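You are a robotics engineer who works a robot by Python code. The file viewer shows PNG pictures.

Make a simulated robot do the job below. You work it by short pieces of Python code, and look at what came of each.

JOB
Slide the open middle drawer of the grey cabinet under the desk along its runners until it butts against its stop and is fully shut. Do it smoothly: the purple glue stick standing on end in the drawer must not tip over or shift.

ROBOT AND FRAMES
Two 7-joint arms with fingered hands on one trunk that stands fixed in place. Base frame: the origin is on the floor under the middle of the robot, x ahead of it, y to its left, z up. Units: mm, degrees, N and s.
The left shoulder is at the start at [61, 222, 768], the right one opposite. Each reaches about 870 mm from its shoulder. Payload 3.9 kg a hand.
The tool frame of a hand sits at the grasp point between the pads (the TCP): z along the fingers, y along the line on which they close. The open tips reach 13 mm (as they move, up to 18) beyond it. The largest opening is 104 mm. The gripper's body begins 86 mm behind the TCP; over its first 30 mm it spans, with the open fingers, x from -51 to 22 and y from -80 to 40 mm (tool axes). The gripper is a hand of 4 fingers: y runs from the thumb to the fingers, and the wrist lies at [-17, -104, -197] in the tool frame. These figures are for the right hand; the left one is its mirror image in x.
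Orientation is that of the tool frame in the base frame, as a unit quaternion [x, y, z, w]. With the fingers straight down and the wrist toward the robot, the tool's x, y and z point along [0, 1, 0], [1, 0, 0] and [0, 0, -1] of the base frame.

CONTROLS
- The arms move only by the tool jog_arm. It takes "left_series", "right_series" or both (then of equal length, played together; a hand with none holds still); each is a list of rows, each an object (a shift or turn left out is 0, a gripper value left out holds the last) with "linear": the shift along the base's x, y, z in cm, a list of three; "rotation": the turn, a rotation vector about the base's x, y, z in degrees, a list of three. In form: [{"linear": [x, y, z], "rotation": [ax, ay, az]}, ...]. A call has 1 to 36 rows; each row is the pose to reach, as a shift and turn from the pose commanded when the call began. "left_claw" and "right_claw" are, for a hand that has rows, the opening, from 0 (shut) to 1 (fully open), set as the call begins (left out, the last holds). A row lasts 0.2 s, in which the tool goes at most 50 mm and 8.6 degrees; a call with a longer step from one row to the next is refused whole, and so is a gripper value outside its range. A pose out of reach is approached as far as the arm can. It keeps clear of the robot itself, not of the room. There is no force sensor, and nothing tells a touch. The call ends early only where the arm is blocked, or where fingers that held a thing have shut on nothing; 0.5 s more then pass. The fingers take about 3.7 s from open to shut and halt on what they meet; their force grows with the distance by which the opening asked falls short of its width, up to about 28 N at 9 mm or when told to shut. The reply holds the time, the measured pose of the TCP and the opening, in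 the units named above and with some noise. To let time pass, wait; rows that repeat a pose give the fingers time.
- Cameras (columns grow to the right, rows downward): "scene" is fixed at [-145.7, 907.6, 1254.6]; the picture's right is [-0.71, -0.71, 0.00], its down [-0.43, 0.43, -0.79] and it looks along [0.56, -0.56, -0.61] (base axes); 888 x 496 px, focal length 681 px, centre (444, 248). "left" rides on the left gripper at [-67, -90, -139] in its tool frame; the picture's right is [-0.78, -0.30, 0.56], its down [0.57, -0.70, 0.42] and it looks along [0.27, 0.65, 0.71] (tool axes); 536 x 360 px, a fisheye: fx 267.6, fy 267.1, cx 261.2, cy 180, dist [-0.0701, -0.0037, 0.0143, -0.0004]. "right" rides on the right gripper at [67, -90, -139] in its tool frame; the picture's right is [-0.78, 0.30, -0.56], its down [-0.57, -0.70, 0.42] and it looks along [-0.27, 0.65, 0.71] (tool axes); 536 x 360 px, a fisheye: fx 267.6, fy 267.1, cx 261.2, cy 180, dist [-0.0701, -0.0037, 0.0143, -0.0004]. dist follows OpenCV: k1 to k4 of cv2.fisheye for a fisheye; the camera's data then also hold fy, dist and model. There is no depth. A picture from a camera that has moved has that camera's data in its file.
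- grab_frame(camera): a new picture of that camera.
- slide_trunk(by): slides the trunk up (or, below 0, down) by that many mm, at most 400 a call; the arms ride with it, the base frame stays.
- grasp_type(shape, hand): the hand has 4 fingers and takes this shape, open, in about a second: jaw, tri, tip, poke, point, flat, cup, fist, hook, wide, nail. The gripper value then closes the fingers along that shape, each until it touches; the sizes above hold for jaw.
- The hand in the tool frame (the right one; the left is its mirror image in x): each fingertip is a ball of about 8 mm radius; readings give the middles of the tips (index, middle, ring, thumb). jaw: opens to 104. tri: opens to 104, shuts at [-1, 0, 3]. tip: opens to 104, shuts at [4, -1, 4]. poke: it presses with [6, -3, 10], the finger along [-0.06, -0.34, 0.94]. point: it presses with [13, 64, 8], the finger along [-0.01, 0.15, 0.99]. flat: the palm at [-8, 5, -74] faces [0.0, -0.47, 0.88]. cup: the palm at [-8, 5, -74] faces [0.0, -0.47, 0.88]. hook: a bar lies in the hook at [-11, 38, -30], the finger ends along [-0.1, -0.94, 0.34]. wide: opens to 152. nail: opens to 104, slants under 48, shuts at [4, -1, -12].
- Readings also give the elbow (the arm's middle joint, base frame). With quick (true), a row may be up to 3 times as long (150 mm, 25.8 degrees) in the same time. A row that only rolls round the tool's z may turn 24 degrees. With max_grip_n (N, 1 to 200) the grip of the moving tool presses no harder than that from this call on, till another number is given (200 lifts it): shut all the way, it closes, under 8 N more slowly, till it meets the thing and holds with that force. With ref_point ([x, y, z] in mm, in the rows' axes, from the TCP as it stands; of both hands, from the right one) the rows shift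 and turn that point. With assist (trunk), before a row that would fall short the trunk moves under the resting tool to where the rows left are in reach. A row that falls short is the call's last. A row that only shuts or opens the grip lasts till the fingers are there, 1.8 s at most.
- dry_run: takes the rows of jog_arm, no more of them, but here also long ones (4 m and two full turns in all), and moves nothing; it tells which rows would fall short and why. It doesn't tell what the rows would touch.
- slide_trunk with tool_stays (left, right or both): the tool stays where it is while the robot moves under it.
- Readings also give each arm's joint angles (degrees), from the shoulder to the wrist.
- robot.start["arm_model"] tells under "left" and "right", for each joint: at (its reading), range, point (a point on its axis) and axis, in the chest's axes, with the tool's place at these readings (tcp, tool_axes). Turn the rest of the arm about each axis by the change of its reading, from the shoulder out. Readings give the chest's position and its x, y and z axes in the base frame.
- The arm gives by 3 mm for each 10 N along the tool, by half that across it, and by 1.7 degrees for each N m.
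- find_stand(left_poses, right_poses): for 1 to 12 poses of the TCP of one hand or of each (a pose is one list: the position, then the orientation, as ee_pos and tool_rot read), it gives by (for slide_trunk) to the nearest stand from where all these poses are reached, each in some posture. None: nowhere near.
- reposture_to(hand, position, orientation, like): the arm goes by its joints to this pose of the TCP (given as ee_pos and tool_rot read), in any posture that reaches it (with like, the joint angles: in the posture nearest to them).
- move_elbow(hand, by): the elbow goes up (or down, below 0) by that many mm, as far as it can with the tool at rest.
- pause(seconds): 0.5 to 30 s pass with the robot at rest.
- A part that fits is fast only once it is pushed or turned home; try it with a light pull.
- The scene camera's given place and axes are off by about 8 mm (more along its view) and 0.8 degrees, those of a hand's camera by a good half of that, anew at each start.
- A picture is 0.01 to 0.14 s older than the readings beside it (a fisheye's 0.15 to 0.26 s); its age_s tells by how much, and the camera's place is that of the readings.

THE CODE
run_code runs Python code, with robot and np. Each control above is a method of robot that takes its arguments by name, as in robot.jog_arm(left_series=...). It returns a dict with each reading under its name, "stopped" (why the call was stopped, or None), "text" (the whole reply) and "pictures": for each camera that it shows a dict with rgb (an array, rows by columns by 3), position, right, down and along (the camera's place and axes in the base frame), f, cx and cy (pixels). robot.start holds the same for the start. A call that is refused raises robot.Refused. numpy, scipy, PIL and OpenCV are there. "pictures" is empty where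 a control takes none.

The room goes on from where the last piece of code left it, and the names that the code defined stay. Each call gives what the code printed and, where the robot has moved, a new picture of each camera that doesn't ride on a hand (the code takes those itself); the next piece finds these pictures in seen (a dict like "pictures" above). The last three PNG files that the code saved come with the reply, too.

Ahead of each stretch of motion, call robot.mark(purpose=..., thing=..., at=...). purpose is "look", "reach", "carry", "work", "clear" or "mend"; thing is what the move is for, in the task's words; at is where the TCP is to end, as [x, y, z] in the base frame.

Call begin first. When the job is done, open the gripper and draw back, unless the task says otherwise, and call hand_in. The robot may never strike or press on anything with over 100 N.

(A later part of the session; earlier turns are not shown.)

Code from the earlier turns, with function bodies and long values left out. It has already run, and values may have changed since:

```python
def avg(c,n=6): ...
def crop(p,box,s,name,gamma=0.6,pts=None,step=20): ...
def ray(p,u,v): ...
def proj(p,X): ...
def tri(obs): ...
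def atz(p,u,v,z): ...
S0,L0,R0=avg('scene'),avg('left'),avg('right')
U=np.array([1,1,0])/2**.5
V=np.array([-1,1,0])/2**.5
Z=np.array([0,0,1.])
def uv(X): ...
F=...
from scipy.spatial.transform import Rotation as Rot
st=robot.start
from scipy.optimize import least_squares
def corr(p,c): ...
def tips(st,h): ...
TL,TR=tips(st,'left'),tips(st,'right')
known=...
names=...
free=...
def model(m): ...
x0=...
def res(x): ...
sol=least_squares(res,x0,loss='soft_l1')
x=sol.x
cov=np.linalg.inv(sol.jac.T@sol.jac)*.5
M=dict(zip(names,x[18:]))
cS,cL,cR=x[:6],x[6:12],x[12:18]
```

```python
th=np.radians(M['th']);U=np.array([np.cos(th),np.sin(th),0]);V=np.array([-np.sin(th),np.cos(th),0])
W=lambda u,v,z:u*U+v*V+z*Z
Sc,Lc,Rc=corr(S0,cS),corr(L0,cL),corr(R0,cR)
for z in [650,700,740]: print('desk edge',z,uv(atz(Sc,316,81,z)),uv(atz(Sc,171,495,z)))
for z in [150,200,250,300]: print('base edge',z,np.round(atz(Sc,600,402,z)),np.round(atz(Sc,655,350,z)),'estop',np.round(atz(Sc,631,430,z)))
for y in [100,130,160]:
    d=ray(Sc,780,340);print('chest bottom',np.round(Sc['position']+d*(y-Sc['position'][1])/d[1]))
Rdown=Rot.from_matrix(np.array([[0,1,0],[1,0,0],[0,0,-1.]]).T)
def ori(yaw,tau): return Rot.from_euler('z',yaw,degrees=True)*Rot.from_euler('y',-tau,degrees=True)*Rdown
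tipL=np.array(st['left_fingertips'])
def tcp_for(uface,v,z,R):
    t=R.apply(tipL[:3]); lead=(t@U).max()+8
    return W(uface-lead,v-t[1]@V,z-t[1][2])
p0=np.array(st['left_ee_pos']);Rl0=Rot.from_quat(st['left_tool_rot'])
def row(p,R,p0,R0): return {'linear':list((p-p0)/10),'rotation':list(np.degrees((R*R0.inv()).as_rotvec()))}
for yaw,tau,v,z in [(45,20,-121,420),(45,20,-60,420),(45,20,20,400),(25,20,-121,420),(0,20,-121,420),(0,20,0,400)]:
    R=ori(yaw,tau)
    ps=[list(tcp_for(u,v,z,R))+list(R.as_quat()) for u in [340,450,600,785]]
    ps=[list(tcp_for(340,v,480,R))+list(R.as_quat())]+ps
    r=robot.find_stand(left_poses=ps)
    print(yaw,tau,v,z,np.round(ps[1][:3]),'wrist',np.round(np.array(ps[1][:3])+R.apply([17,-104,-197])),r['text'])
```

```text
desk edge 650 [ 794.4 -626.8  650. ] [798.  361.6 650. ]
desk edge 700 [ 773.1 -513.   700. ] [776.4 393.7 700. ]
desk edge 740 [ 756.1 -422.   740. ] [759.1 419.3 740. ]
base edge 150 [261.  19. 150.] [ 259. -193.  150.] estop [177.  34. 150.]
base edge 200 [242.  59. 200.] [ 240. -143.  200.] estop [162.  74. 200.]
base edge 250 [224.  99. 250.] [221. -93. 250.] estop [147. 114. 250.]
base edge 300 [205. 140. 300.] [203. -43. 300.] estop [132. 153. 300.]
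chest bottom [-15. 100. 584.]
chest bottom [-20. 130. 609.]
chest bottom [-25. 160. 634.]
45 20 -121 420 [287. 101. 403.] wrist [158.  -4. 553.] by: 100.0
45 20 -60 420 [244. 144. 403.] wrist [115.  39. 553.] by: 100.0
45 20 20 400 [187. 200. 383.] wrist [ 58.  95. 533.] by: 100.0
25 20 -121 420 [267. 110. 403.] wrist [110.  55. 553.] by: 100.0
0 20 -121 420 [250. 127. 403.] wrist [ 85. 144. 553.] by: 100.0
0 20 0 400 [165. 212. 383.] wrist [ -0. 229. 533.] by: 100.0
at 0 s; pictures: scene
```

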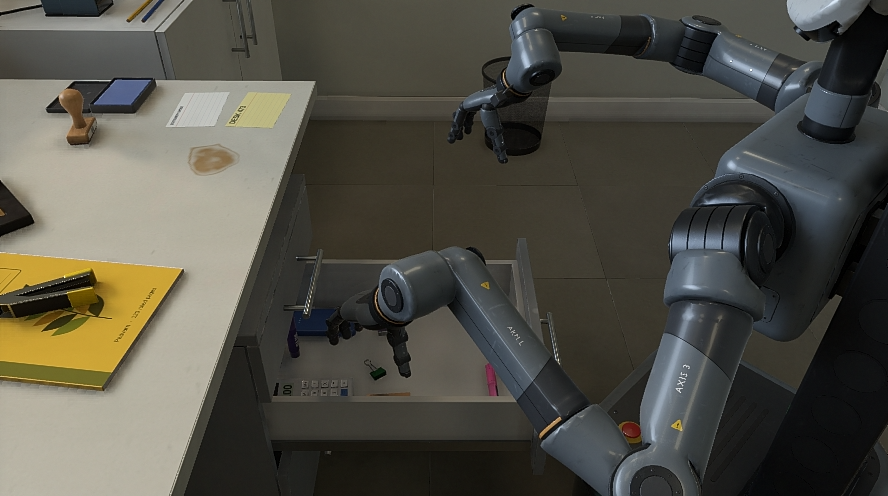

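```python
AM=st['arm_model']['left']
q0=np.array(AM['at']);rng=np.array(AM['range'])
def fk(q):
    Rm=np.eye(3);t=np.zeros(3);pts=[]
    for i in range(7):
        p=np.array(AM['point'][i]);a=np.array(AM['axis'][i]);a=a/np.linalg.norm(a)
        pts.append(Rm@p+t)
        Ri=Rot.from_rotvec(a*np.radians(q[i]-q0[i])).as_matrix()
        t=Rm@(p-Ri@p)+t;Rm=Rm@Ri
    return Rm@np.array(AM['tcp'])+t,Rot.from_matrix(Rm@np.array(AM['tool_axes']).T),np.array(pts)
def ik(p,R,q,h):
    c=np.array([0,0,766.5+h])
    def f(z):
        a,b,_=fk(z);return np.r_[a+c-p,np.degrees((b*R.inv()).as_rotvec())*4,(z-q)*.05]
    s=least_squares(f,np.clip(q,rng[:,0]+2.1,rng[:,1]-2.1),bounds=(rng[:,0]+2,rng[:,1]-2));return s.x,np.linalg.norm(s.fun[:6]),fk(s.x)[2]+c
def bez(P,n,ease=True):
    P=np.array(P);t=np.linspace(0,1,400)[:,None]
    C=(1-t)**3*P[0]+3*(1-t)**2*t*P[1]+3*(1-t)*t**2*P[2]+t**3*P[3]
    L=np.r_[0,np.cumsum(np.linalg.norm(np.diff(C,axis=0),axis=1))]
    s=np.arange(1,n+1)/n; s=(1-np.cos(np.pi*s))/2 if ease else s
    return np.array([np.interp(s*L[-1],L,C[:,k]) for k in range(3)]).T,s
for h,yaw,tau,v,z in [(120,45,20,-121,425),(160,45,20,-121,425),(160,45,20,-80,425),(200,45,25,-100,425)]:
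    R=ori(yaw,tau);a=p0+h*Z;b=tcp_for(340,v,z,R)
    C,s=bez([a,a+(b-a)*[.6,.6,.1],b+Z*170,b],14)
    rv=(R*Rl0.inv()).as_rotvec()
    poses=[(c,Rot.from_rotvec(rv*k)*Rl0) for c,k in zip(C,s)]+[(tcp_for(u,v,z,R),R) for u in np.linspace(380,785,10)]
    r=robot.dry_run(left_series=[row(c,Rr,a,Rl0) for c,Rr in poses])
    print('==',h,yaw,tau,v,z,r['text'])
    q=q0.copy()
    for i,(c,Rr) in enumerate(poses):
        q,e,pts=ik(c,Rr,q,h)
        if i%2: print(i,uv(c),np.round(q),round(e,1),'elbow',np.round(pts[3]),'wr',uv(pts[5]))
```

```text
== 120 45 20 -121 425 left hand would fall short: row 4, 5, 6, 7, 8, 9, 10, 11, 12, 13, 14, 15, 16, 17, 18, 19, 20, 21, 22, 23, 24 (row 4: joint 1, 4 at its end (1 is at the shoulder); short by 11.0 mm and 1.0 degrees; another posture of the arm reaches the last pose; with assist the robot looks for a place from which the rows are in reach)
left fingertips at the last pose, as now bent (base frame): [[649.0, 447.0, 306.0], [634.0, 464.0, 305.0], [616.0, 480.0, 309.0], [561.0, 376.0, 267.0]]
1 [602.2  21.  632.4] [-28.  47.  26. 136.  49. -73.  14.] 0.0 elbow [-31. 438. 716.] wr [533.9 105.5 827.4]
3 [539.7  -8.1 624.3] [   9.  -21.   32.  142.   -6. -101.  -31.] 8.7 elbow [134. 132. 617.] wr [464.4  68.1 815.1]
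5 [450.3 -49.7 606.6] [-28. -21. -17. 142. -37. -75.   3.] 44.0 elbow [-19. 107. 634.] wr [352.9 -30.1 774.6]
7 [355.9 -93.8 568.5] [-64. -12. -47. 141. -67. -49.  40.] 0.1 elbow [-156.  102.  732.] wr [222.2 -39.9 738.9]
9 [ 292.1 -123.5  499.2] [-61.  -7. -48. 121. -91. -54.  81.] 0.0 elbow [-162.  131.  721.] wr [140.3 -87.3 658.7]
11 [ 274.9 -131.5  432.9] [-54.  -8. -44. 104. -97. -60. 100.] 0.0 elbow [-139.  134.  695.] wr [ 112.7 -109.2  584.6]
13 [ 273.8 -132.   408.2] [-51.  -9. -42.  98. -99. -62. 106.] 0.0 elbow [-128.  134.  684.] wr [ 108.4 -115.   557.1]
15 [ 358.8 -132.   408.2] [-44. -11. -32. 101. -90. -55.  96.] 0.0 elbow [-98. 136. 661.] wr [ 193.4 -115.   557. ]
17 [ 448.8 -132.   408.2] [-33. -12. -20. 100. -79. -50.  85.] 0.0 elbow [-52. 144. 632.] wr [ 283.4 -115.   557. ]
19 [ 538.8 -132.   408.2] [-19. -10.  -9.  95. -67. -48.  76.] 0.0 elbow [  7. 169. 608.] wr [ 373.4 -115.   557. ]
21 [ 628.8 -132.   408.2] [ -6.  -4.  -0.  86. -57. -46.  70.] 0.0 elbow [ 70. 205. 596.] wr [ 463.4 -115.   557.1]
23 [ 718.8 -132.   408.2] [  7.   4.   5.  71. -49. -43.  69.] 0.0 elbow [138. 245. 604.] wr [ 553.4 -115.   557.1]
== 160 45 20 -121 425 left hand would fall short: row 4, 5, 6, 7, 8, 9, 10, 11, 12, 13, 14, 15, 16, 17, 18, 19, 20, 21, 22, 23, 24 (row 4: joint 1, 4 at its end (1 is at the shoulder); short by 11.0 mm and 1.0 degrees; another posture of the arm reaches the last pose; with assist the robot looks for a place from which the rows are in reach)
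left fingertips at the last pose, as now bent (base frame): [[649.0, 447.0, 266.0], [634.0, 464.0, 265.0], [616.0, 480.0, 269.0], [561.0, 376.0, 227.0]]
1 [601.3  20.7 671.7] [-28.  47.  25. 136.  49. -73.  14.] 0.0 elbow [-31. 437. 756.] wr [533.1 105.1 866.7]
3 [536.8  -9.4 660.2] [   7.  -21.   30.  142.   -6. -100.  -30.] 9.8 elbow [126. 132. 656.] wr [462.7  66.1 851. ]
5 [445.6 -52.  633.8] [-34. -21. -20. 142. -37. -70.   4.] 38.4 elbow [-40. 103. 684.] wr [342.8 -25.1 800.1]
7 [352.3 -95.4 581.9] [-64. -12. -44. 137. -67. -46.  44.] 0.1 elbow [-158.  106.  771.] wr [218.7 -41.5 752.2]
9 [ 292.  -123.6  503.1] [-59.  -7. -44. 115. -92. -52.  86.] 0.0 elbow [-156.  132.  753.] wr [140.2 -87.3 662.7]
11 [ 275.  -131.5  433.9] [-51.  -9. -40.  97. -99. -59. 105.] 0.0 elbow [-127.  135.  723.] wr [ 112.8 -109.2  585.6]
13 [ 273.8 -132.   408.2] [ -48.  -10.  -38.   90. -100.  -61.  111.] 0.0 elbow [-114.  135.  712.] wr [ 108.4 -115.   557.1]
15 [ 358.8 -132.   408.2] [-40. -11. -28.  93. -92. -54. 102.] 0.0 elbow [-85. 142. 690.] wr [ 193.4 -115.   557. ]
17 [ 448.8 -132.   408.2] [-30. -11. -18.  92. -82. -48.  93.] 0.0 elbow [-41. 154. 665.] wr [ 283.4 -115.   557. ]
19 [ 538.8 -132.   408.2] [-17.  -8.  -8.  86. -71. -45.  84.] 0.0 elbow [ 14. 179. 644.] wr [ 373.4 -115.   557. ]
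21 [ 628.8 -132.   408.2] [ -4.  -2.  -0.  77. -62. -43.  80.] 0.0 elbow [ 77. 213. 636.] wr [ 463.4 -115.   557.1]
23 [ 718.8 -132.   408.2] [  9.   6.   5.  62. -56. -38.  79.] 0.0 elbow [146. 251. 647.] wr [ 553.4 -115.   557.1]
== 160 45 20 -80 425 left hand would fall short: row 4, 5, 6, 7, 8, 9, 10, 11, 12, 13, 14, 15, 16, 17, 18, 19, 20, 21, 22, 23 (row 4: joint 4 at its end (1 is at the shoulder); short by 27.0 mm and 3.0 degrees; another posture of the arm reaches the last pose; with assist the robot looks for a place from which the rows are in reach)
left fingertips at the last pose, as now bent (base frame): [[620.0, 476.0, 266.0], [605.0, 493.0, 265.0], [587.0, 509.0, 269.0], [532.0, 405.0, 227.0]]
1 [601.   23.2 671.7] [-28.  47.  26. 136.  49. -73.  14.] 0.0 elbow [-33. 436. 756.] wr [532.7 107.7 866.7]
3 [5.356e+02 4.000e-01 6.600e+02] [   8.  -21.   33.  142.   -5. -101.  -32.] 12.6 elbow [133. 133. 657.] wr [465.3  75.5 851.1]
5 [443.3 -31.8 633. ] [-36. -21. -19. 142. -37. -68.   4.] 50.1 elbow [-49. 102. 688.] wr [341.9 -16.7 792.2]
7 [350.  -64.4 579.9] [-64.  -0. -41. 140. -65. -48.  52.] 0.1 elbow [-181.  160.  774.] wr [216.3 -10.6 750.3]
9 [291.1 -85.  501.1] [-61.   2. -43. 119. -89. -53.  90.] 0.0 elbow [-176.  172.  762.] wr [139.3 -48.8 660.6]
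11 [274.9 -90.7 433.2] [-53.  -1. -41. 102. -95. -59. 108.] 0.0 elbow [-149.  169.  732.] wr [112.7 -68.3 584.9]
13 [273.8 -91.  408.2] [-50.  -2. -39.  95. -97. -61. 113.] 0.0 elbow [-136.  168.  720.] wr [108.4 -74.  557.1]
15 [358.8 -91.  408.2] [-44.  -3. -30.  98. -88. -54. 104.] 0.0 elbow [-110.  176.  697.] wr [193.4 -74.  557. ]
17 [448.8 -91.  408.2] [-34.  -2. -20.  97. -77. -49.  94.] 0.0 elbow [-68. 191. 670.] wr [283.4 -74.  557. ]
19 [538.8 -91.  408.2] [-22.   0. -11.  91. -65. -47.  86.] 0.0 elbow [-14. 216. 648.] wr [373.4 -74.  557. ]
21 [628.8 -91.  408.2] [-10.   5.  -5.  82. -55. -44.  81.] 0.0 elbow [ 47. 248. 638.] wr [463.4 -74.  557.1]
23 [718.8 -91.  408.2] [  3.  12.  -0.  67. -48. -39.  80.] 0.0 elbow [116. 282. 646.] wr [553.4 -74.  557.1]
== 200 45 25 -100 425 left hand would fall short: row 4, 5, 6, 7, 8, 9, 10, 11, 12, 13, 14, 15, 16, 17, 18, 19, 20, 21, 22, 23, 24 (row 4: joint 4 at its end (1 is at the shoulder); short by 31.0 mm and 3.0 degrees; another posture of the arm reaches the last pose; with assist the robot looks for a place from which the rows are in reach)
left fingertips at the last pose, as now bent (base frame): [[634.0, 462.0, 226.0], [619.0, 479.0, 225.0], [601.0, 495.0, 229.0], [549.0, 394.0, 177.0]]
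1 [600.2  21.5 710.9] [-28.  46.  26. 136.  48. -73.  14.] 0.0 elbow [-34. 436. 795.] wr [531.1 106.3 905.4]
3 [532.9  -6.  694.9] [  5. -21.  30. 142.  -4. -98. -30.] 14.6 elbow [117. 132. 694.] wr [461.5  68.6 883.9]
5 [439.7 -44.  657.4] [-44. -21. -23. 142. -37. -58.   6.] 35.7 elbow [-78.  94. 747.] wr [323.   -9.6 813.8]
7 [349.1 -81.  589.8] [-64.  -5. -38. 132. -73. -41.  59.] 0.1 elbow [-173.  140.  811.] wr [206.7 -25.5 752.3]
9 [ 293.1 -103.8  501.7] [-55.  -2. -39. 108. -97. -53. 100.] 0.0 elbow [-154.  164.  779.] wr [130.4 -66.6 649.9]
11 [ 276.7 -110.6  429.7] [ -46.   -5.  -37.   87. -103.  -61.  118.] 0.0 elbow [-116.  161.  745.] wr [102.5 -87.9 567.4]
13 [ 275.5 -111.   403.2] [ -42.   -6.  -35.   79. -104.  -64.  124.] 0.0 elbow [-98. 158. 733.] wr [ 97.8 -93.9 537.1]
15 [ 360.5 -111.   403.2] [-36.  -5. -27.  82. -98. -57. 118.] 0.0 elbow [-74. 174. 716.] wr [182.8 -94.  537.1]
17 [ 450.5 -111.   403.2] [-27.  -3. -19.  81. -90. -50. 111.] 0.0 elbow [-37. 193. 696.] wr [272.8 -94.  537.1]
19 [ 540.5 -111.   403.2] [-17.  -0. -11.  76. -82. -45. 106.] 0.0 elbow [ 13. 216. 681.] wr [362.8 -94.  537.1]
21 [ 630.5 -111.   403.2] [ -5.   5.  -4.  66. -75. -40. 103.] 0.0 elbow [ 74. 245. 677.] wr [452.8 -94.  537.1]
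23 [ 720.5 -111.   403.2] [  9.  11.  -1.  49. -73. -34. 107.] 0.0 elbow [146. 277. 691.] wr [542.8 -94.  537.1]
at 0 s; pictures: scene
```

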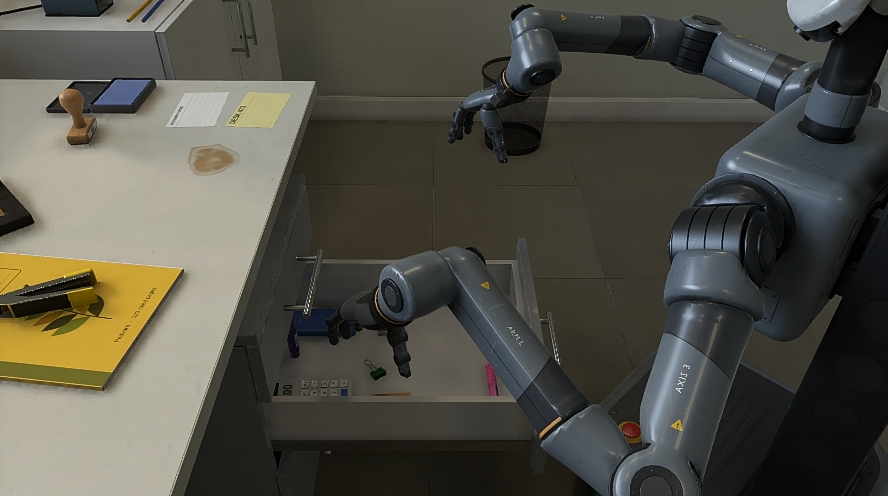

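```python
def reach_path(R,v,z,n=18,ulead=345):
    b=tcp_for(ulead,v,z,R);a=p0
    C,s=bez([a,W(380,b@V+30,540),b+Z*150-U*75,b],n)
    rv=(R*Rl0.inv()).as_rotvec()
    return [(c,Rot.from_rotvec(rv*k)*Rl0) for c,k in zip(C,s)]
def boxd(X,lo,hi):
    q=np.array([X@U,X@V,X[2]]);return np.linalg.norm(np.maximum(0,np.maximum(np.array(lo)-q,q-np.array(hi))))
for h,yaw,tau,v,z in [(120,45,22,-121,420),(160,45,22,-121,420),(200,45,22,-121,420),(180,45,22,-80,420)]:
    R=ori(yaw,tau)
    rp=reach_path(R,v,z)
    poses=[(p0,Rl0)]+rp+[(tcp_for(u,v,z,R),R) for u in np.linspace(380,790,8)]
    r=robot.dry_run(left_series=[row(c,Rr,p0+h*Z,Rl0) for c,Rr in poses])
    print('==',h,yaw,tau,v,z,r['text'])
    print([round(min(boxd(c+t,[361,-328,280],[378,87,456]) for t in Rr.apply(tipL))-8) for c,Rr in rp])
print([uv(c).tolist() for c,_ in rp]); print(r.keys())
```

```text
== 120 45 22 -121 420 every row is in reach
left fingertips at the last pose, as now bent (base frame): [[653.0, 451.0, 301.0], [638.0, 468.0, 300.0], [620.0, 484.0, 304.0], [566.0, 381.0, 258.0]]
[200, 190, 174, 153, 127, 99, 72, 55, 54, 70, 70, 60, 48, 35, 27, 22, 18, 16]
== 160 45 22 -121 420 left hand would fall short: row 16, 17, 18, 19, 20, 21, 22, 23 (row 16: the arm would meet the robot's body; short by 12.0 mm and 1.0 degrees; another posture of the arm reaches the last pose; with assist the robot looks for a place from which the rows are in reach)
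left fingertips at the last pose, as now bent (base frame): [[653.0, 451.0, 261.0], [638.0, 468.0, 260.0], [620.0, 484.0, 264.0], [566.0, 381.0, 218.0]]
[200, 190, 174, 153, 127, 99, 72, 55, 54, 70, 70, 60, 48, 35, 27, 22, 18, 16]
== 200 45 22 -121 420 left hand would fall short: row 15, 16, 17, 18, 19, 20, 21, 22, 23, 24, 25, 26, 27 (row 15: the arm would meet the robot's body; short by 26.0 mm and 3.0 degrees; another posture of the arm reaches the last pose; with assist the robot looks for a place from which the rows are in reach)
left fingertips at the last pose, as now bent (base frame): [[653.0, 451.0, 221.0], [638.0, 468.0, 220.0], [620.0, 484.0, 224.0], [566.0, 381.0, 178.0]]
[200, 190, 174, 153, 127, 99, 72, 55, 54, 70, 70, 60, 48, 35, 27, 22, 18, 16]
== 180 45 22 -80 420 left hand would fall short: row 15, 16, 17, 18, 19, 20, 21, 22, 23, 24, 25, 26, 27 (row 15: the arm would meet the robot's body; short by 9.0 mm and 1.0 degrees; another posture of the arm reaches the last pose; with assist the robot looks for a place from which the rows are in reach)
left fingertips at the last pose, as now bent (base frame): [[624.0, 480.0, 241.0], [609.0, 497.0, 240.0], [591.0, 513.0, 244.0], [537.0, 410.0, 198.0]]
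[200, 190, 173, 151, 125, 97, 71, 55, 55, 73, 69, 58, 47, 34, 27, 22, 17, 16]
[[621.1, 30.2, 515.2], [611.1, 26.4, 516.3], [594.6, 20.3, 517.9], [572.2, 12.2, 520.1], [544.6, 2.5, 522.7], [512.4, -8.5, 525.3], [476.6, -20.4, 527.8], [438.3, -32.6, 529.5], [398.7, -44.8, 529.8], [359.0, -56.6, 527.6], [320.9, -67.8, 521.2], [287.4, -77.9, 507.4], [266.0, -85.5, 482.7], [262.3, -89.3, 454.0], [267.2, -90.6, 430.7], [273.4, -91.0, 414.2], [277.8, -91.0, 404.4], [279.4, -91.0, 401.2]]
dict_keys(['stopped', 'text', 'left hand would fall short', 'left fingertips at the last pose, as now bent (base frame)', 'pictures'])
at 0 s; pictures: scene
```

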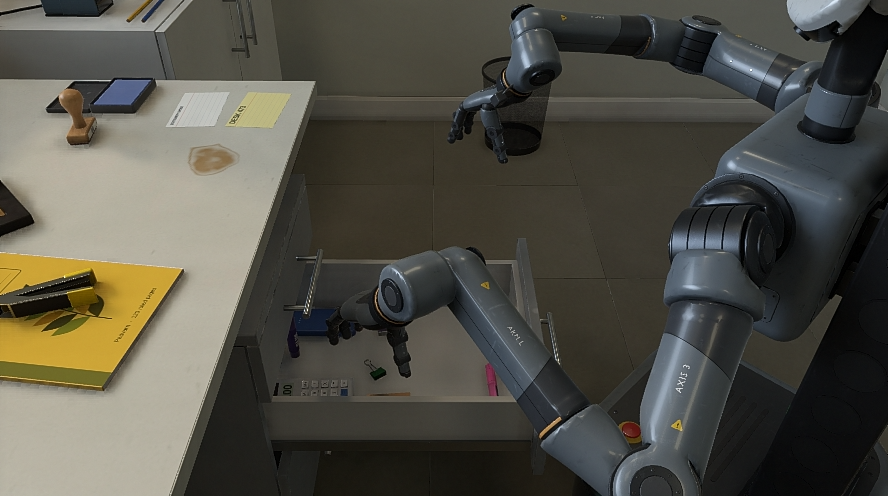

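```python
RP=ori(M['th'],22);vc,zc=-121,420
rp=reach_path(RP,vc,zc,n=18,ulead=347)
robot.mark(purpose='reach',thing='the open middle drawer of the grey cabinet',at=[float(k) for k in rp[-1][0]])
r=robot.slide_trunk(by=135,tool_stays='left');print(r['text'])
p1=np.array(r['left_ee_pos']);R1=Rot.from_quat(r['left_tool_rot'])
rows=[row(c,Rr,p1,R1) for c,Rr in rp]
d=robot.dry_run(left_series=rows+[row(tcp_for(u,vc,zc,RP),RP,p1,R1) for u in np.linspace(380,795,12)]);print(d['text'])
if 'every row is in reach' in d['text'] and np.linalg.norm(p1-p0)<10:
    r=robot.jog_arm(left_series=rows);print(r['text']);print(uv(np.array(r['left_ee_pos'])),uv(rp[-1][0]))
    S1,L1,R1p=avg('scene'),avg('left'),avg('right')
    crop(L1,(0,0,536,360),2,'a.png',gamma=.7);crop(R1p,(0,0,536,360),2,'b.png',gamma=.7);crop(S1,(440,200,720,496),4,'c.png')
```

```text
clock: 2.5
left_ee_pos: [418.9, 464.6, 513.6]
left_tool_rot: [0.706, 0.708, -0.001, 0.0]
left_gripper_width: 103.7
left_shape: jaw
left_fingertips: [[-11.8, 59.1, 3.2], [11.1, 60.4, 4.1], [35.2, 60.6, 0.4], [-0.9, -60.0, 1.5]]
left_joint angles: [-26.7, 41.6, 12.9, 119.0, 42.8, -57.2, 3.2]
left_elbow: [-28.9, 416.4, 704.8]
right_ee_pos: [599.3, 47.9, 757.9]
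right_tool_rot: [0.707, 0.707, 0.0, -0.001]
right_gripper_width: 103.6
right_shape: jaw
right_fingertips: [[11.7, 59.6, 3.9], [-11.3, 60.6, 4.1], [-35.4, 60.1, -0.1], [-0.5, -60.6, 0.5]]
right_joint angles: [85.1, 36.6, -62.6, 85.1, -122.9, 83.5, -115.7]
right_elbow: [373.5, -290.5, 931.2]
trunk travel left (down, up): [-354.0, 586.0]
chest position: [1.8, 0.0, 900.8]
chest axes: [[1.0, 0.0, -0.0002], [0.0, 1.0, -0.0002], [0.0002, 0.0002, 1.0]]
every row is in reach
left fingertips at the last pose, as now bent (base frame): [[656.0, 454.0, 422.0], [641.0, 471.0, 422.0], [623.0, 487.0, 425.0], [569.0, 384.0, 379.0]]
clock: 6.4
left_ee_pos: [292.3, 105.8, 402.4]
left_tool_rot: [0.377, 0.906, 0.176, 0.074]
left_gripper_width: 103.6
left_shape: jaw
left_fingertips: [[-11.8, 59.1, 3.2], [11.1, 60.4, 4.1], [35.2, 60.6, 0.4], [-0.9, -60.0, 1.5]]
left_joint angles: [-30.2, 8.8, -54.2, 94.4, -77.4, -83.5, 110.1]
left_elbow: [-69.0, 235.8, 641.7]
right_ee_pos: [599.1, 48.1, 757.7]
right_tool_rot: [0.707, 0.707, 0.0, -0.001]
right_gripper_width: 103.6
right_shape: jaw
right_fingertips: [[11.7, 59.6, 3.9], [-11.3, 60.6, 4.1], [-35.4, 60.1, -0.1], [-0.5, -60.6, 0.5]]
right_joint angles: [85.1, 36.6, -62.6, 85.1, -122.9, 83.5, -115.8]
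right_elbow: [372.0, -286.6, 930.2]
left joints allow a turn about the tool's z of: [360.0, -20.0]
trunk travel left (down, up): [-354.0, 586.0]
chest position: [1.8, -0.2, 901.1]
chest axes: [[1.0, 0.0, -0.0002], [0.0, 1.0, 0.0], [0.0002, 0.0, 1.0]]
[ 281.3 -132.2  402.4] [ 281.5 -132.1  401.2]
at 6 s; pictures: scene, a.png, b.png, c.png
```

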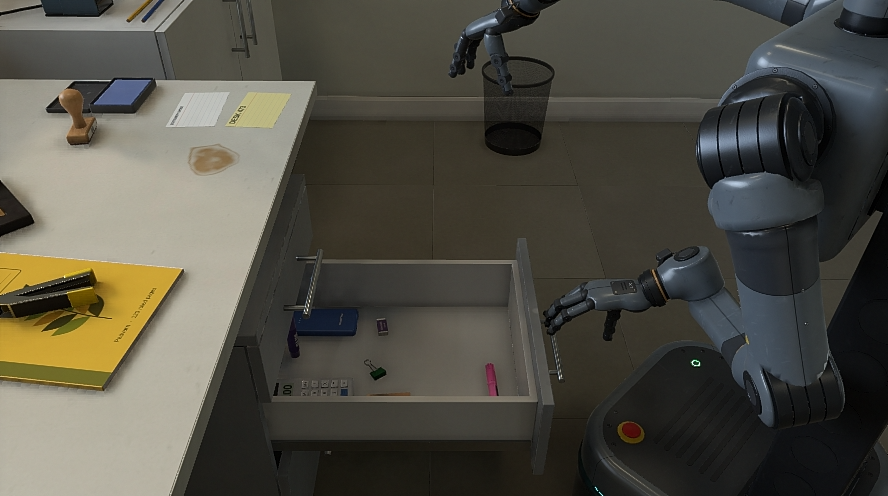

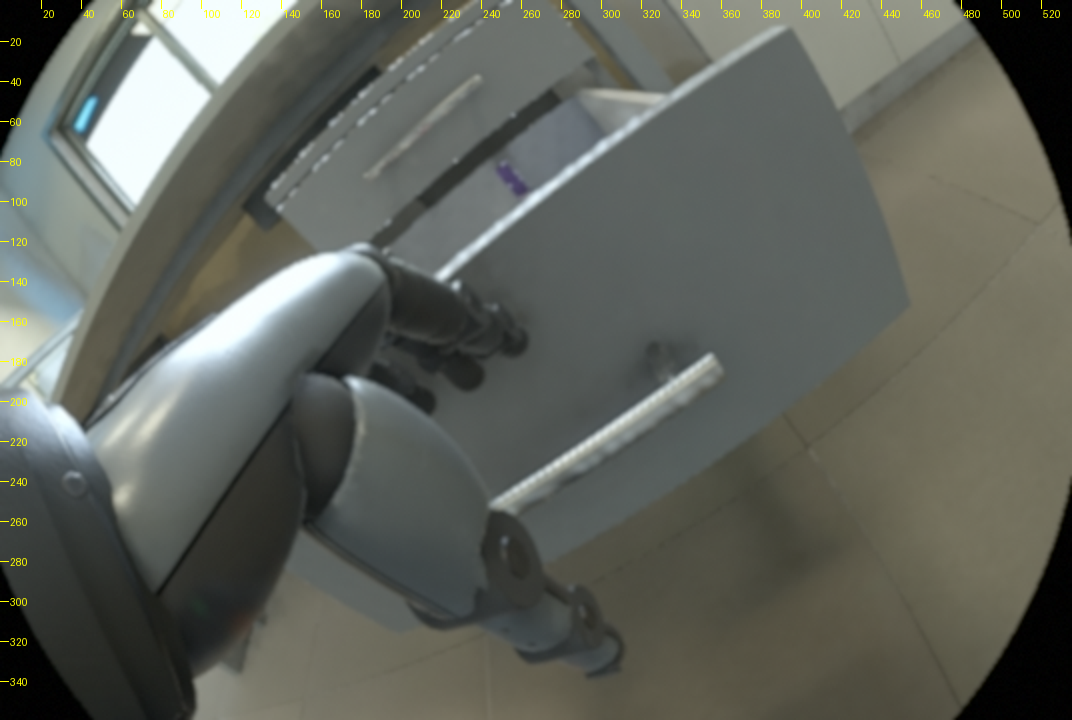

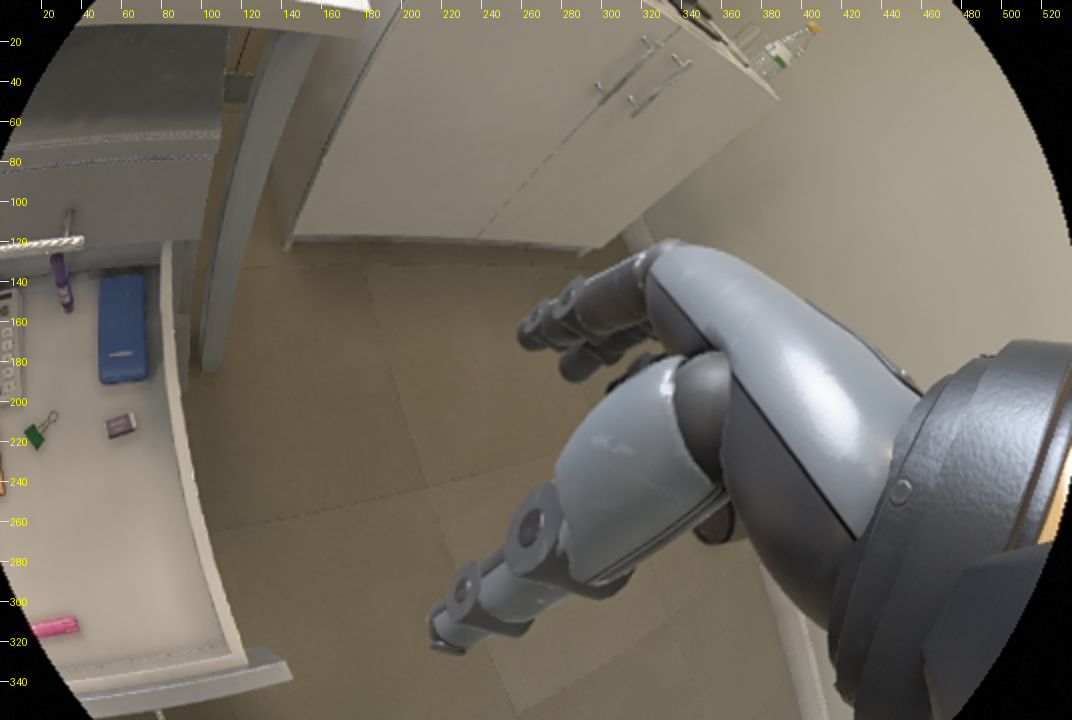

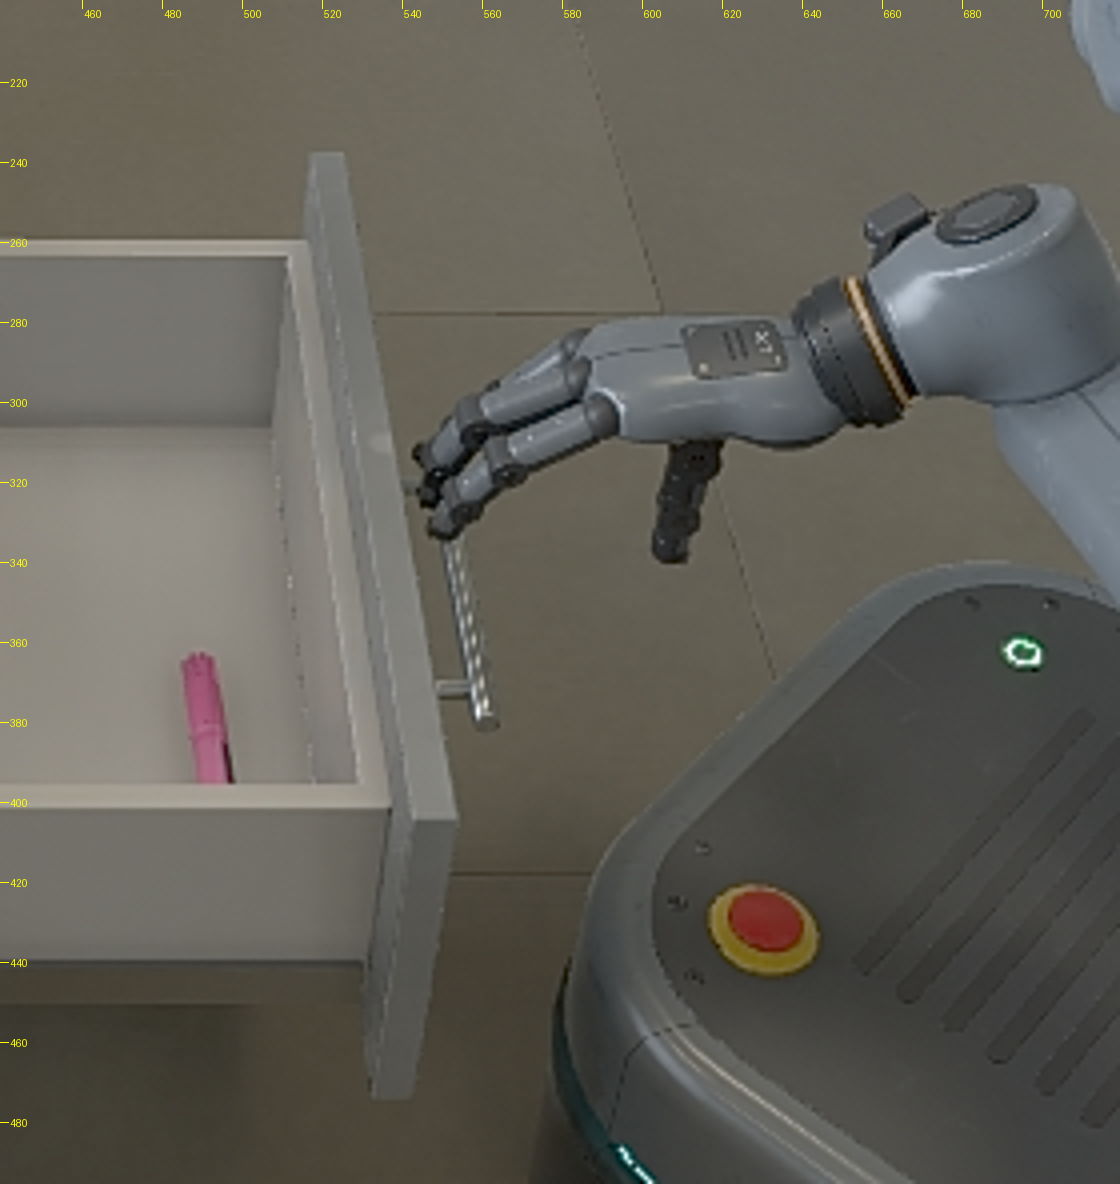

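```python
L1c=corr(L1,cL);R1c=corr(R1p,cR)
for n,o in {'top far':[(Sc,525.5,237.7),(L1c,394,12.7),(R1c,145.5,338.5)],'handle end':[(Sc,549,313.3),(L1c,357,182)]}.items():
    X,e=tri(o);print(n,uv(X),e)
print(proj(L1c,W(M['uF'],M['vf'],M['zFt'])),proj(L1c,W(M['uF'],M['vf'],M['zFb'])),proj(Sc,W(M['uF'],M['vn'],M['zFt'])))
for X in tips(r,'left'): print(uv(X),np.round(proj(Sc,X),1))
G=W(802,-152,0)
print(proj(L1c,G+416*Z),proj(R1c,G+312*Z))
def prof(kt,kv,n=36):
    t=np.linspace(0,n*.2,n*50+1);v=np.zeros_like(t)
    for i in range(len(kt)-1):
        m=(t>=kt[i])&(t<=kt[i+1]);s=(t[m]-kt[i])/(kt[i+1]-kt[i]);v[m]=kv[i]+(kv[i+1]-kv[i])*(1-np.cos(np.pi*s))/2
    d=np.r_[0,np.cumsum((v[1:]+v[:-1])/2*np.diff(t))];return d[50::50]
d1=prof([0,.4,1.9,3.1,6.2,7.2],[0,12,12,45,45,0]);print(np.round(d1,1))
print(robot.dry_run(left_series=[{'linear':list(U*k/10)} for k in d1])['text'])
```

```text
top far [ 360.3 -327.9  453.6] [array([0.1, 0.9]), array([-0.8, -1.3]), array([ 0.5, -0.1])]
handle end [ 321.  -204.4  367.6] [array([0.1, 0.2]), array([ 0.1, -0.6])]
[391.5892766    9.33540736] [453.98565466 152.22237412] [553.9422621  403.73449107]
[ 337.3 -144.2  421.6] [547.6 314.3]
[ 338.9 -121.3  421.2] [548.3 323.4]
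[337.8 -97.2 424.7] [550.9 331.6]
[ 226.3 -132.9  378.5] [607.  336.1]
[248.85788153  83.10808104] [ 34.24503586 153.37485659]
[  0.4   2.4   4.8   7.2   9.6  12.   14.4  16.8  19.2  21.6  24.5  28.6
  34.3  41.6  50.1  59.1  68.1  77.1  86.1  95.1 104.1 113.1 122.1 131.1
 140.1 149.1 158.1 167.1 176.1 185.1 194.1 202.8 209.9 214.4 216.3 216.6]
every row is in reach
left fingertips at the last pose, as now bent (base frame): [[493.0, 290.0, 422.0], [478.0, 307.0, 422.0], [460.0, 323.0, 425.0], [406.0, 220.0, 379.0]]
at 6 s; pictures: scene
```

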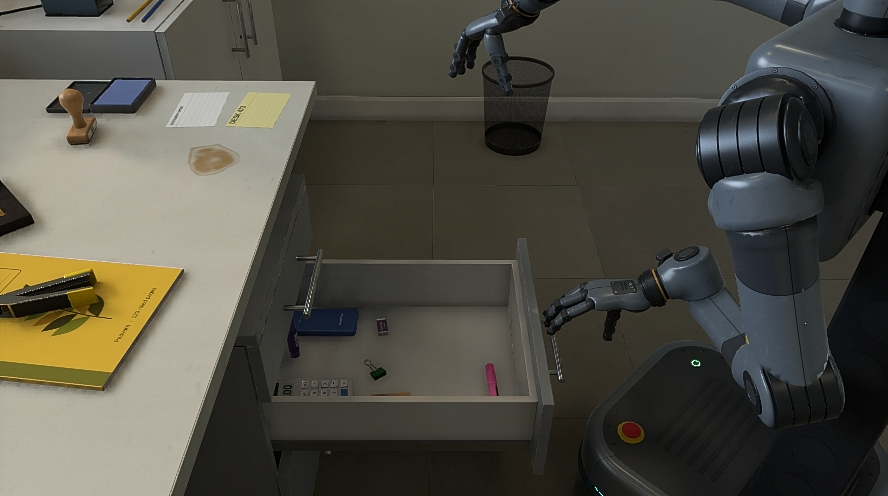

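```python
cmd=rp[-1][0].copy()
robot.mark(purpose='work',thing='the open middle drawer of the grey cabinet',at=[float(k) for k in cmd+U*d1[-1]])
r=robot.jog_arm(left_series=[{'linear':list(U*k/10)} for k in d1]);cmd=cmd+U*d1[-1]
def rep(r):
    print(r['stopped'],r['clock'],uv(np.array(r['left_ee_pos'])),'cmd',uv(cmd),r['left_tool_rot'],r['left_fingertips'],r['left_joint angles'],r['left_elbow'],r['chest position'])
    print([uv(X).tolist() for X in tips(r,'left')])
rep(r)
S2,L2,R2=avg('scene'),avg('left'),avg('right')
crop(L2,(140,0,460,240),4,'a.png',gamma=.7);crop(R2,(0,60,200,360),4,'b.png',gamma=.7);crop(S2,(240,200,520,496),4,'c.png')
```

```text
None 13.8 [ 497.3 -132.2  402.7] cmd [ 498.1 -132.1  401.2] [0.377, 0.906, 0.177, 0.073] [[-11.8, 59.1, 3.2], [11.1, 60.4, 4.1], [35.2, 60.6, 0.4], [-0.9, -60.0, 1.5]] [-15.4, 18.0, -34.1, 94.9, -56.0, -69.2, 98.7] [11.3, 295.4, 627.0] [1.7, -0.2, 901.1]
[[553.2, -144.2, 421.9], [554.9, -121.3, 421.6], [553.7, -97.2, 425.2], [442.3, -132.8, 378.8]]
at 14 s; pictures: scene, a.png, b.png, c.png
```

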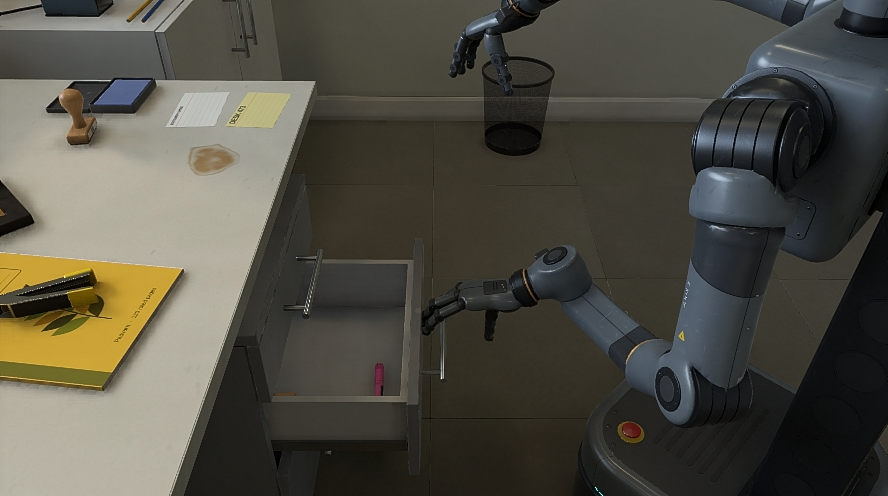

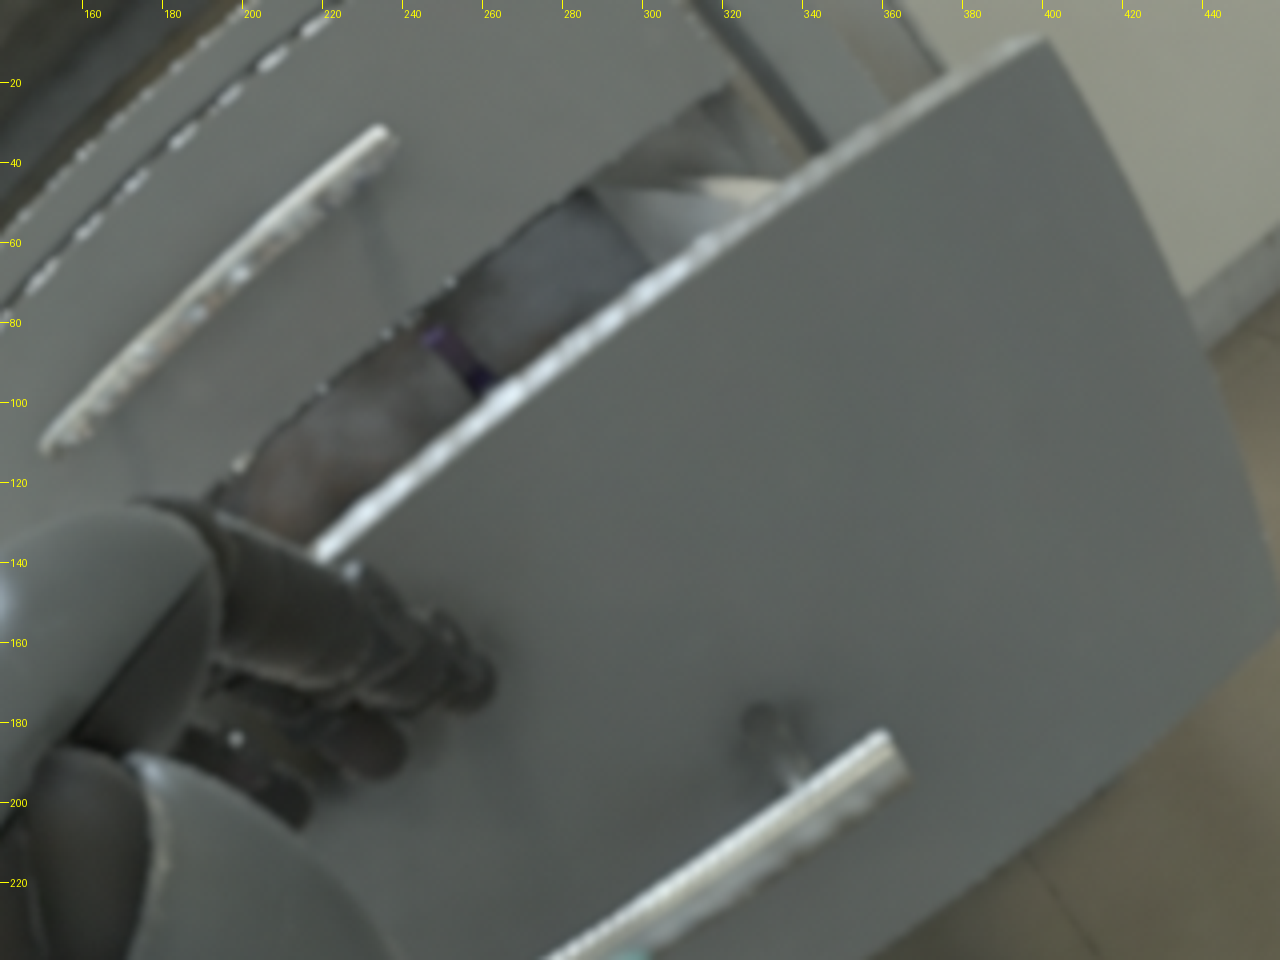

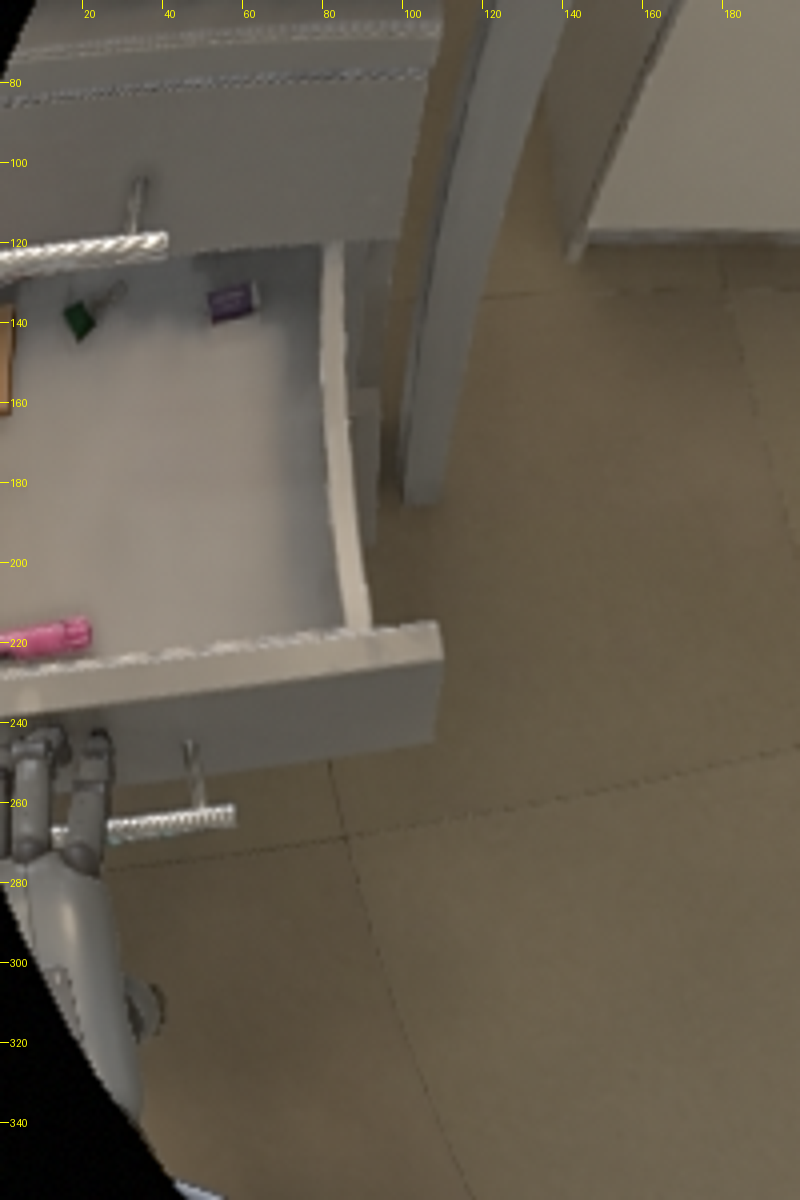

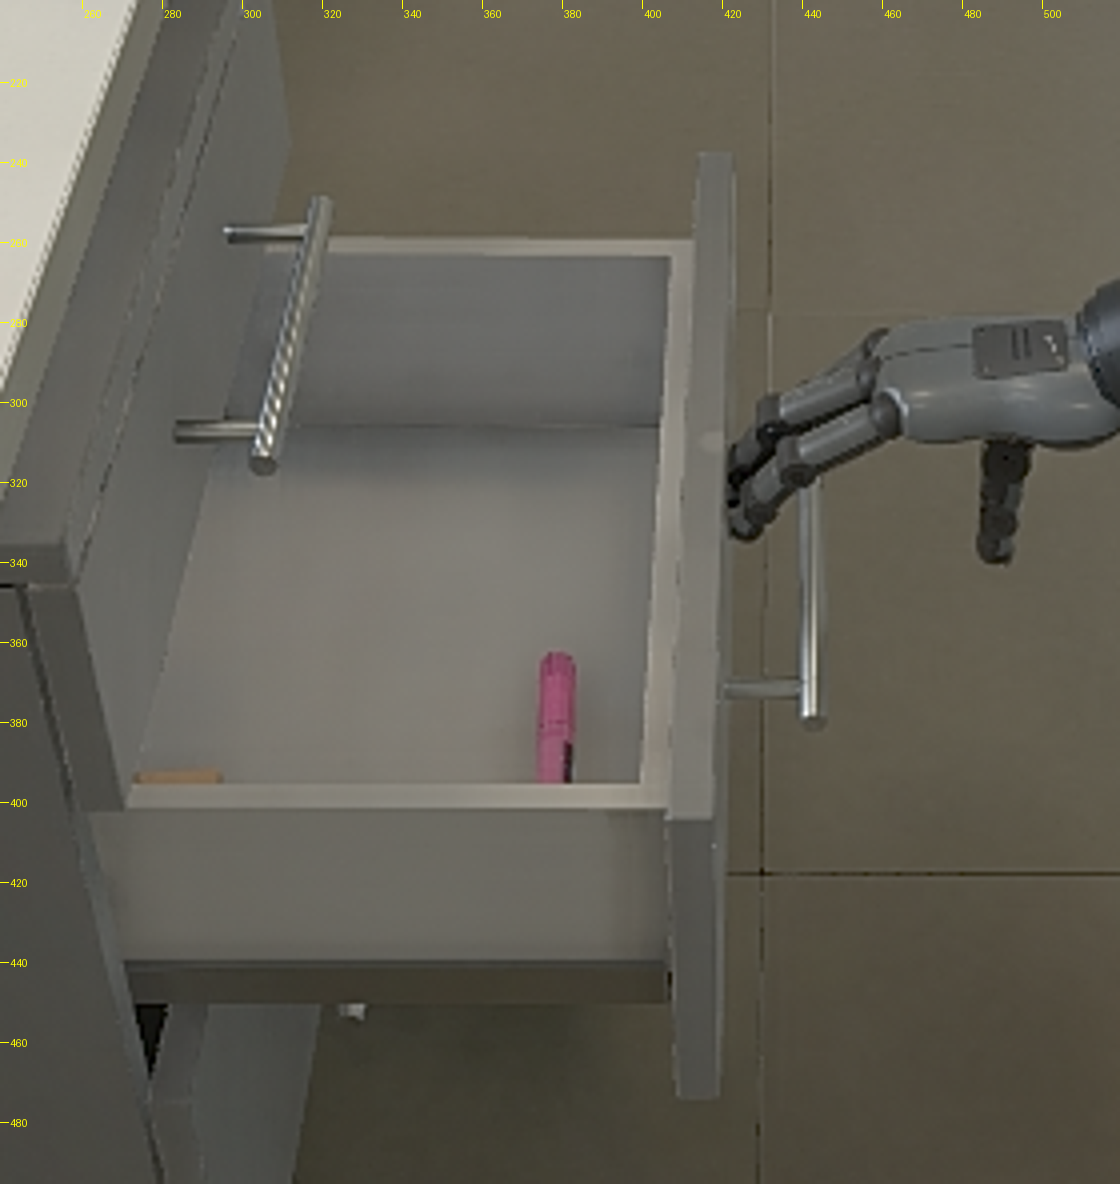

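```python
d2=prof([0,1.2,4.4,5.8],[0,45,45,0],n=29);d2*=200/d2[-1]
robot.mark(purpose='work',thing='the open middle drawer of the grey cabinet',at=[float(k) for k in cmd+U*d2[-1]])
r=robot.jog_arm(left_series=[{'linear':list(U*k/10)} for k in d2]);cmd=cmd+U*d2[-1]
rep(r)
S3,L3,R3=avg('scene'),avg('left'),avg('right')
crop(L3,(140,0,460,240),4,'a.png',gamma=.55);crop(R3,(0,60,140,240),6,'b.png',gamma=.7,step=10);crop(S3,(230,220,400,496),5,'c.png',step=10)
```

```text
None 19.9 [ 698.5 -132.2  402.3] cmd [ 698.1 -132.1  401.2] [0.378, 0.906, 0.176, 0.072] [[-11.8, 59.1, 3.2], [11.1, 60.4, 4.1], [35.2, 60.6, 0.4], [-0.9, -60.0, 1.5]] [4.9, 24.6, -21.8, 72.4, -39.5, -53.0, 93.2] [124.0, 334.7, 637.6] [1.9, -0.1, 901.3]
[[754.4, -144.4, 421.4], [756.1, -121.5, 421.1], [755.0, -97.4, 424.6], [643.4, -132.7, 378.5]]
at 20 s; pictures: scene, a.png, b.png, c.png
```

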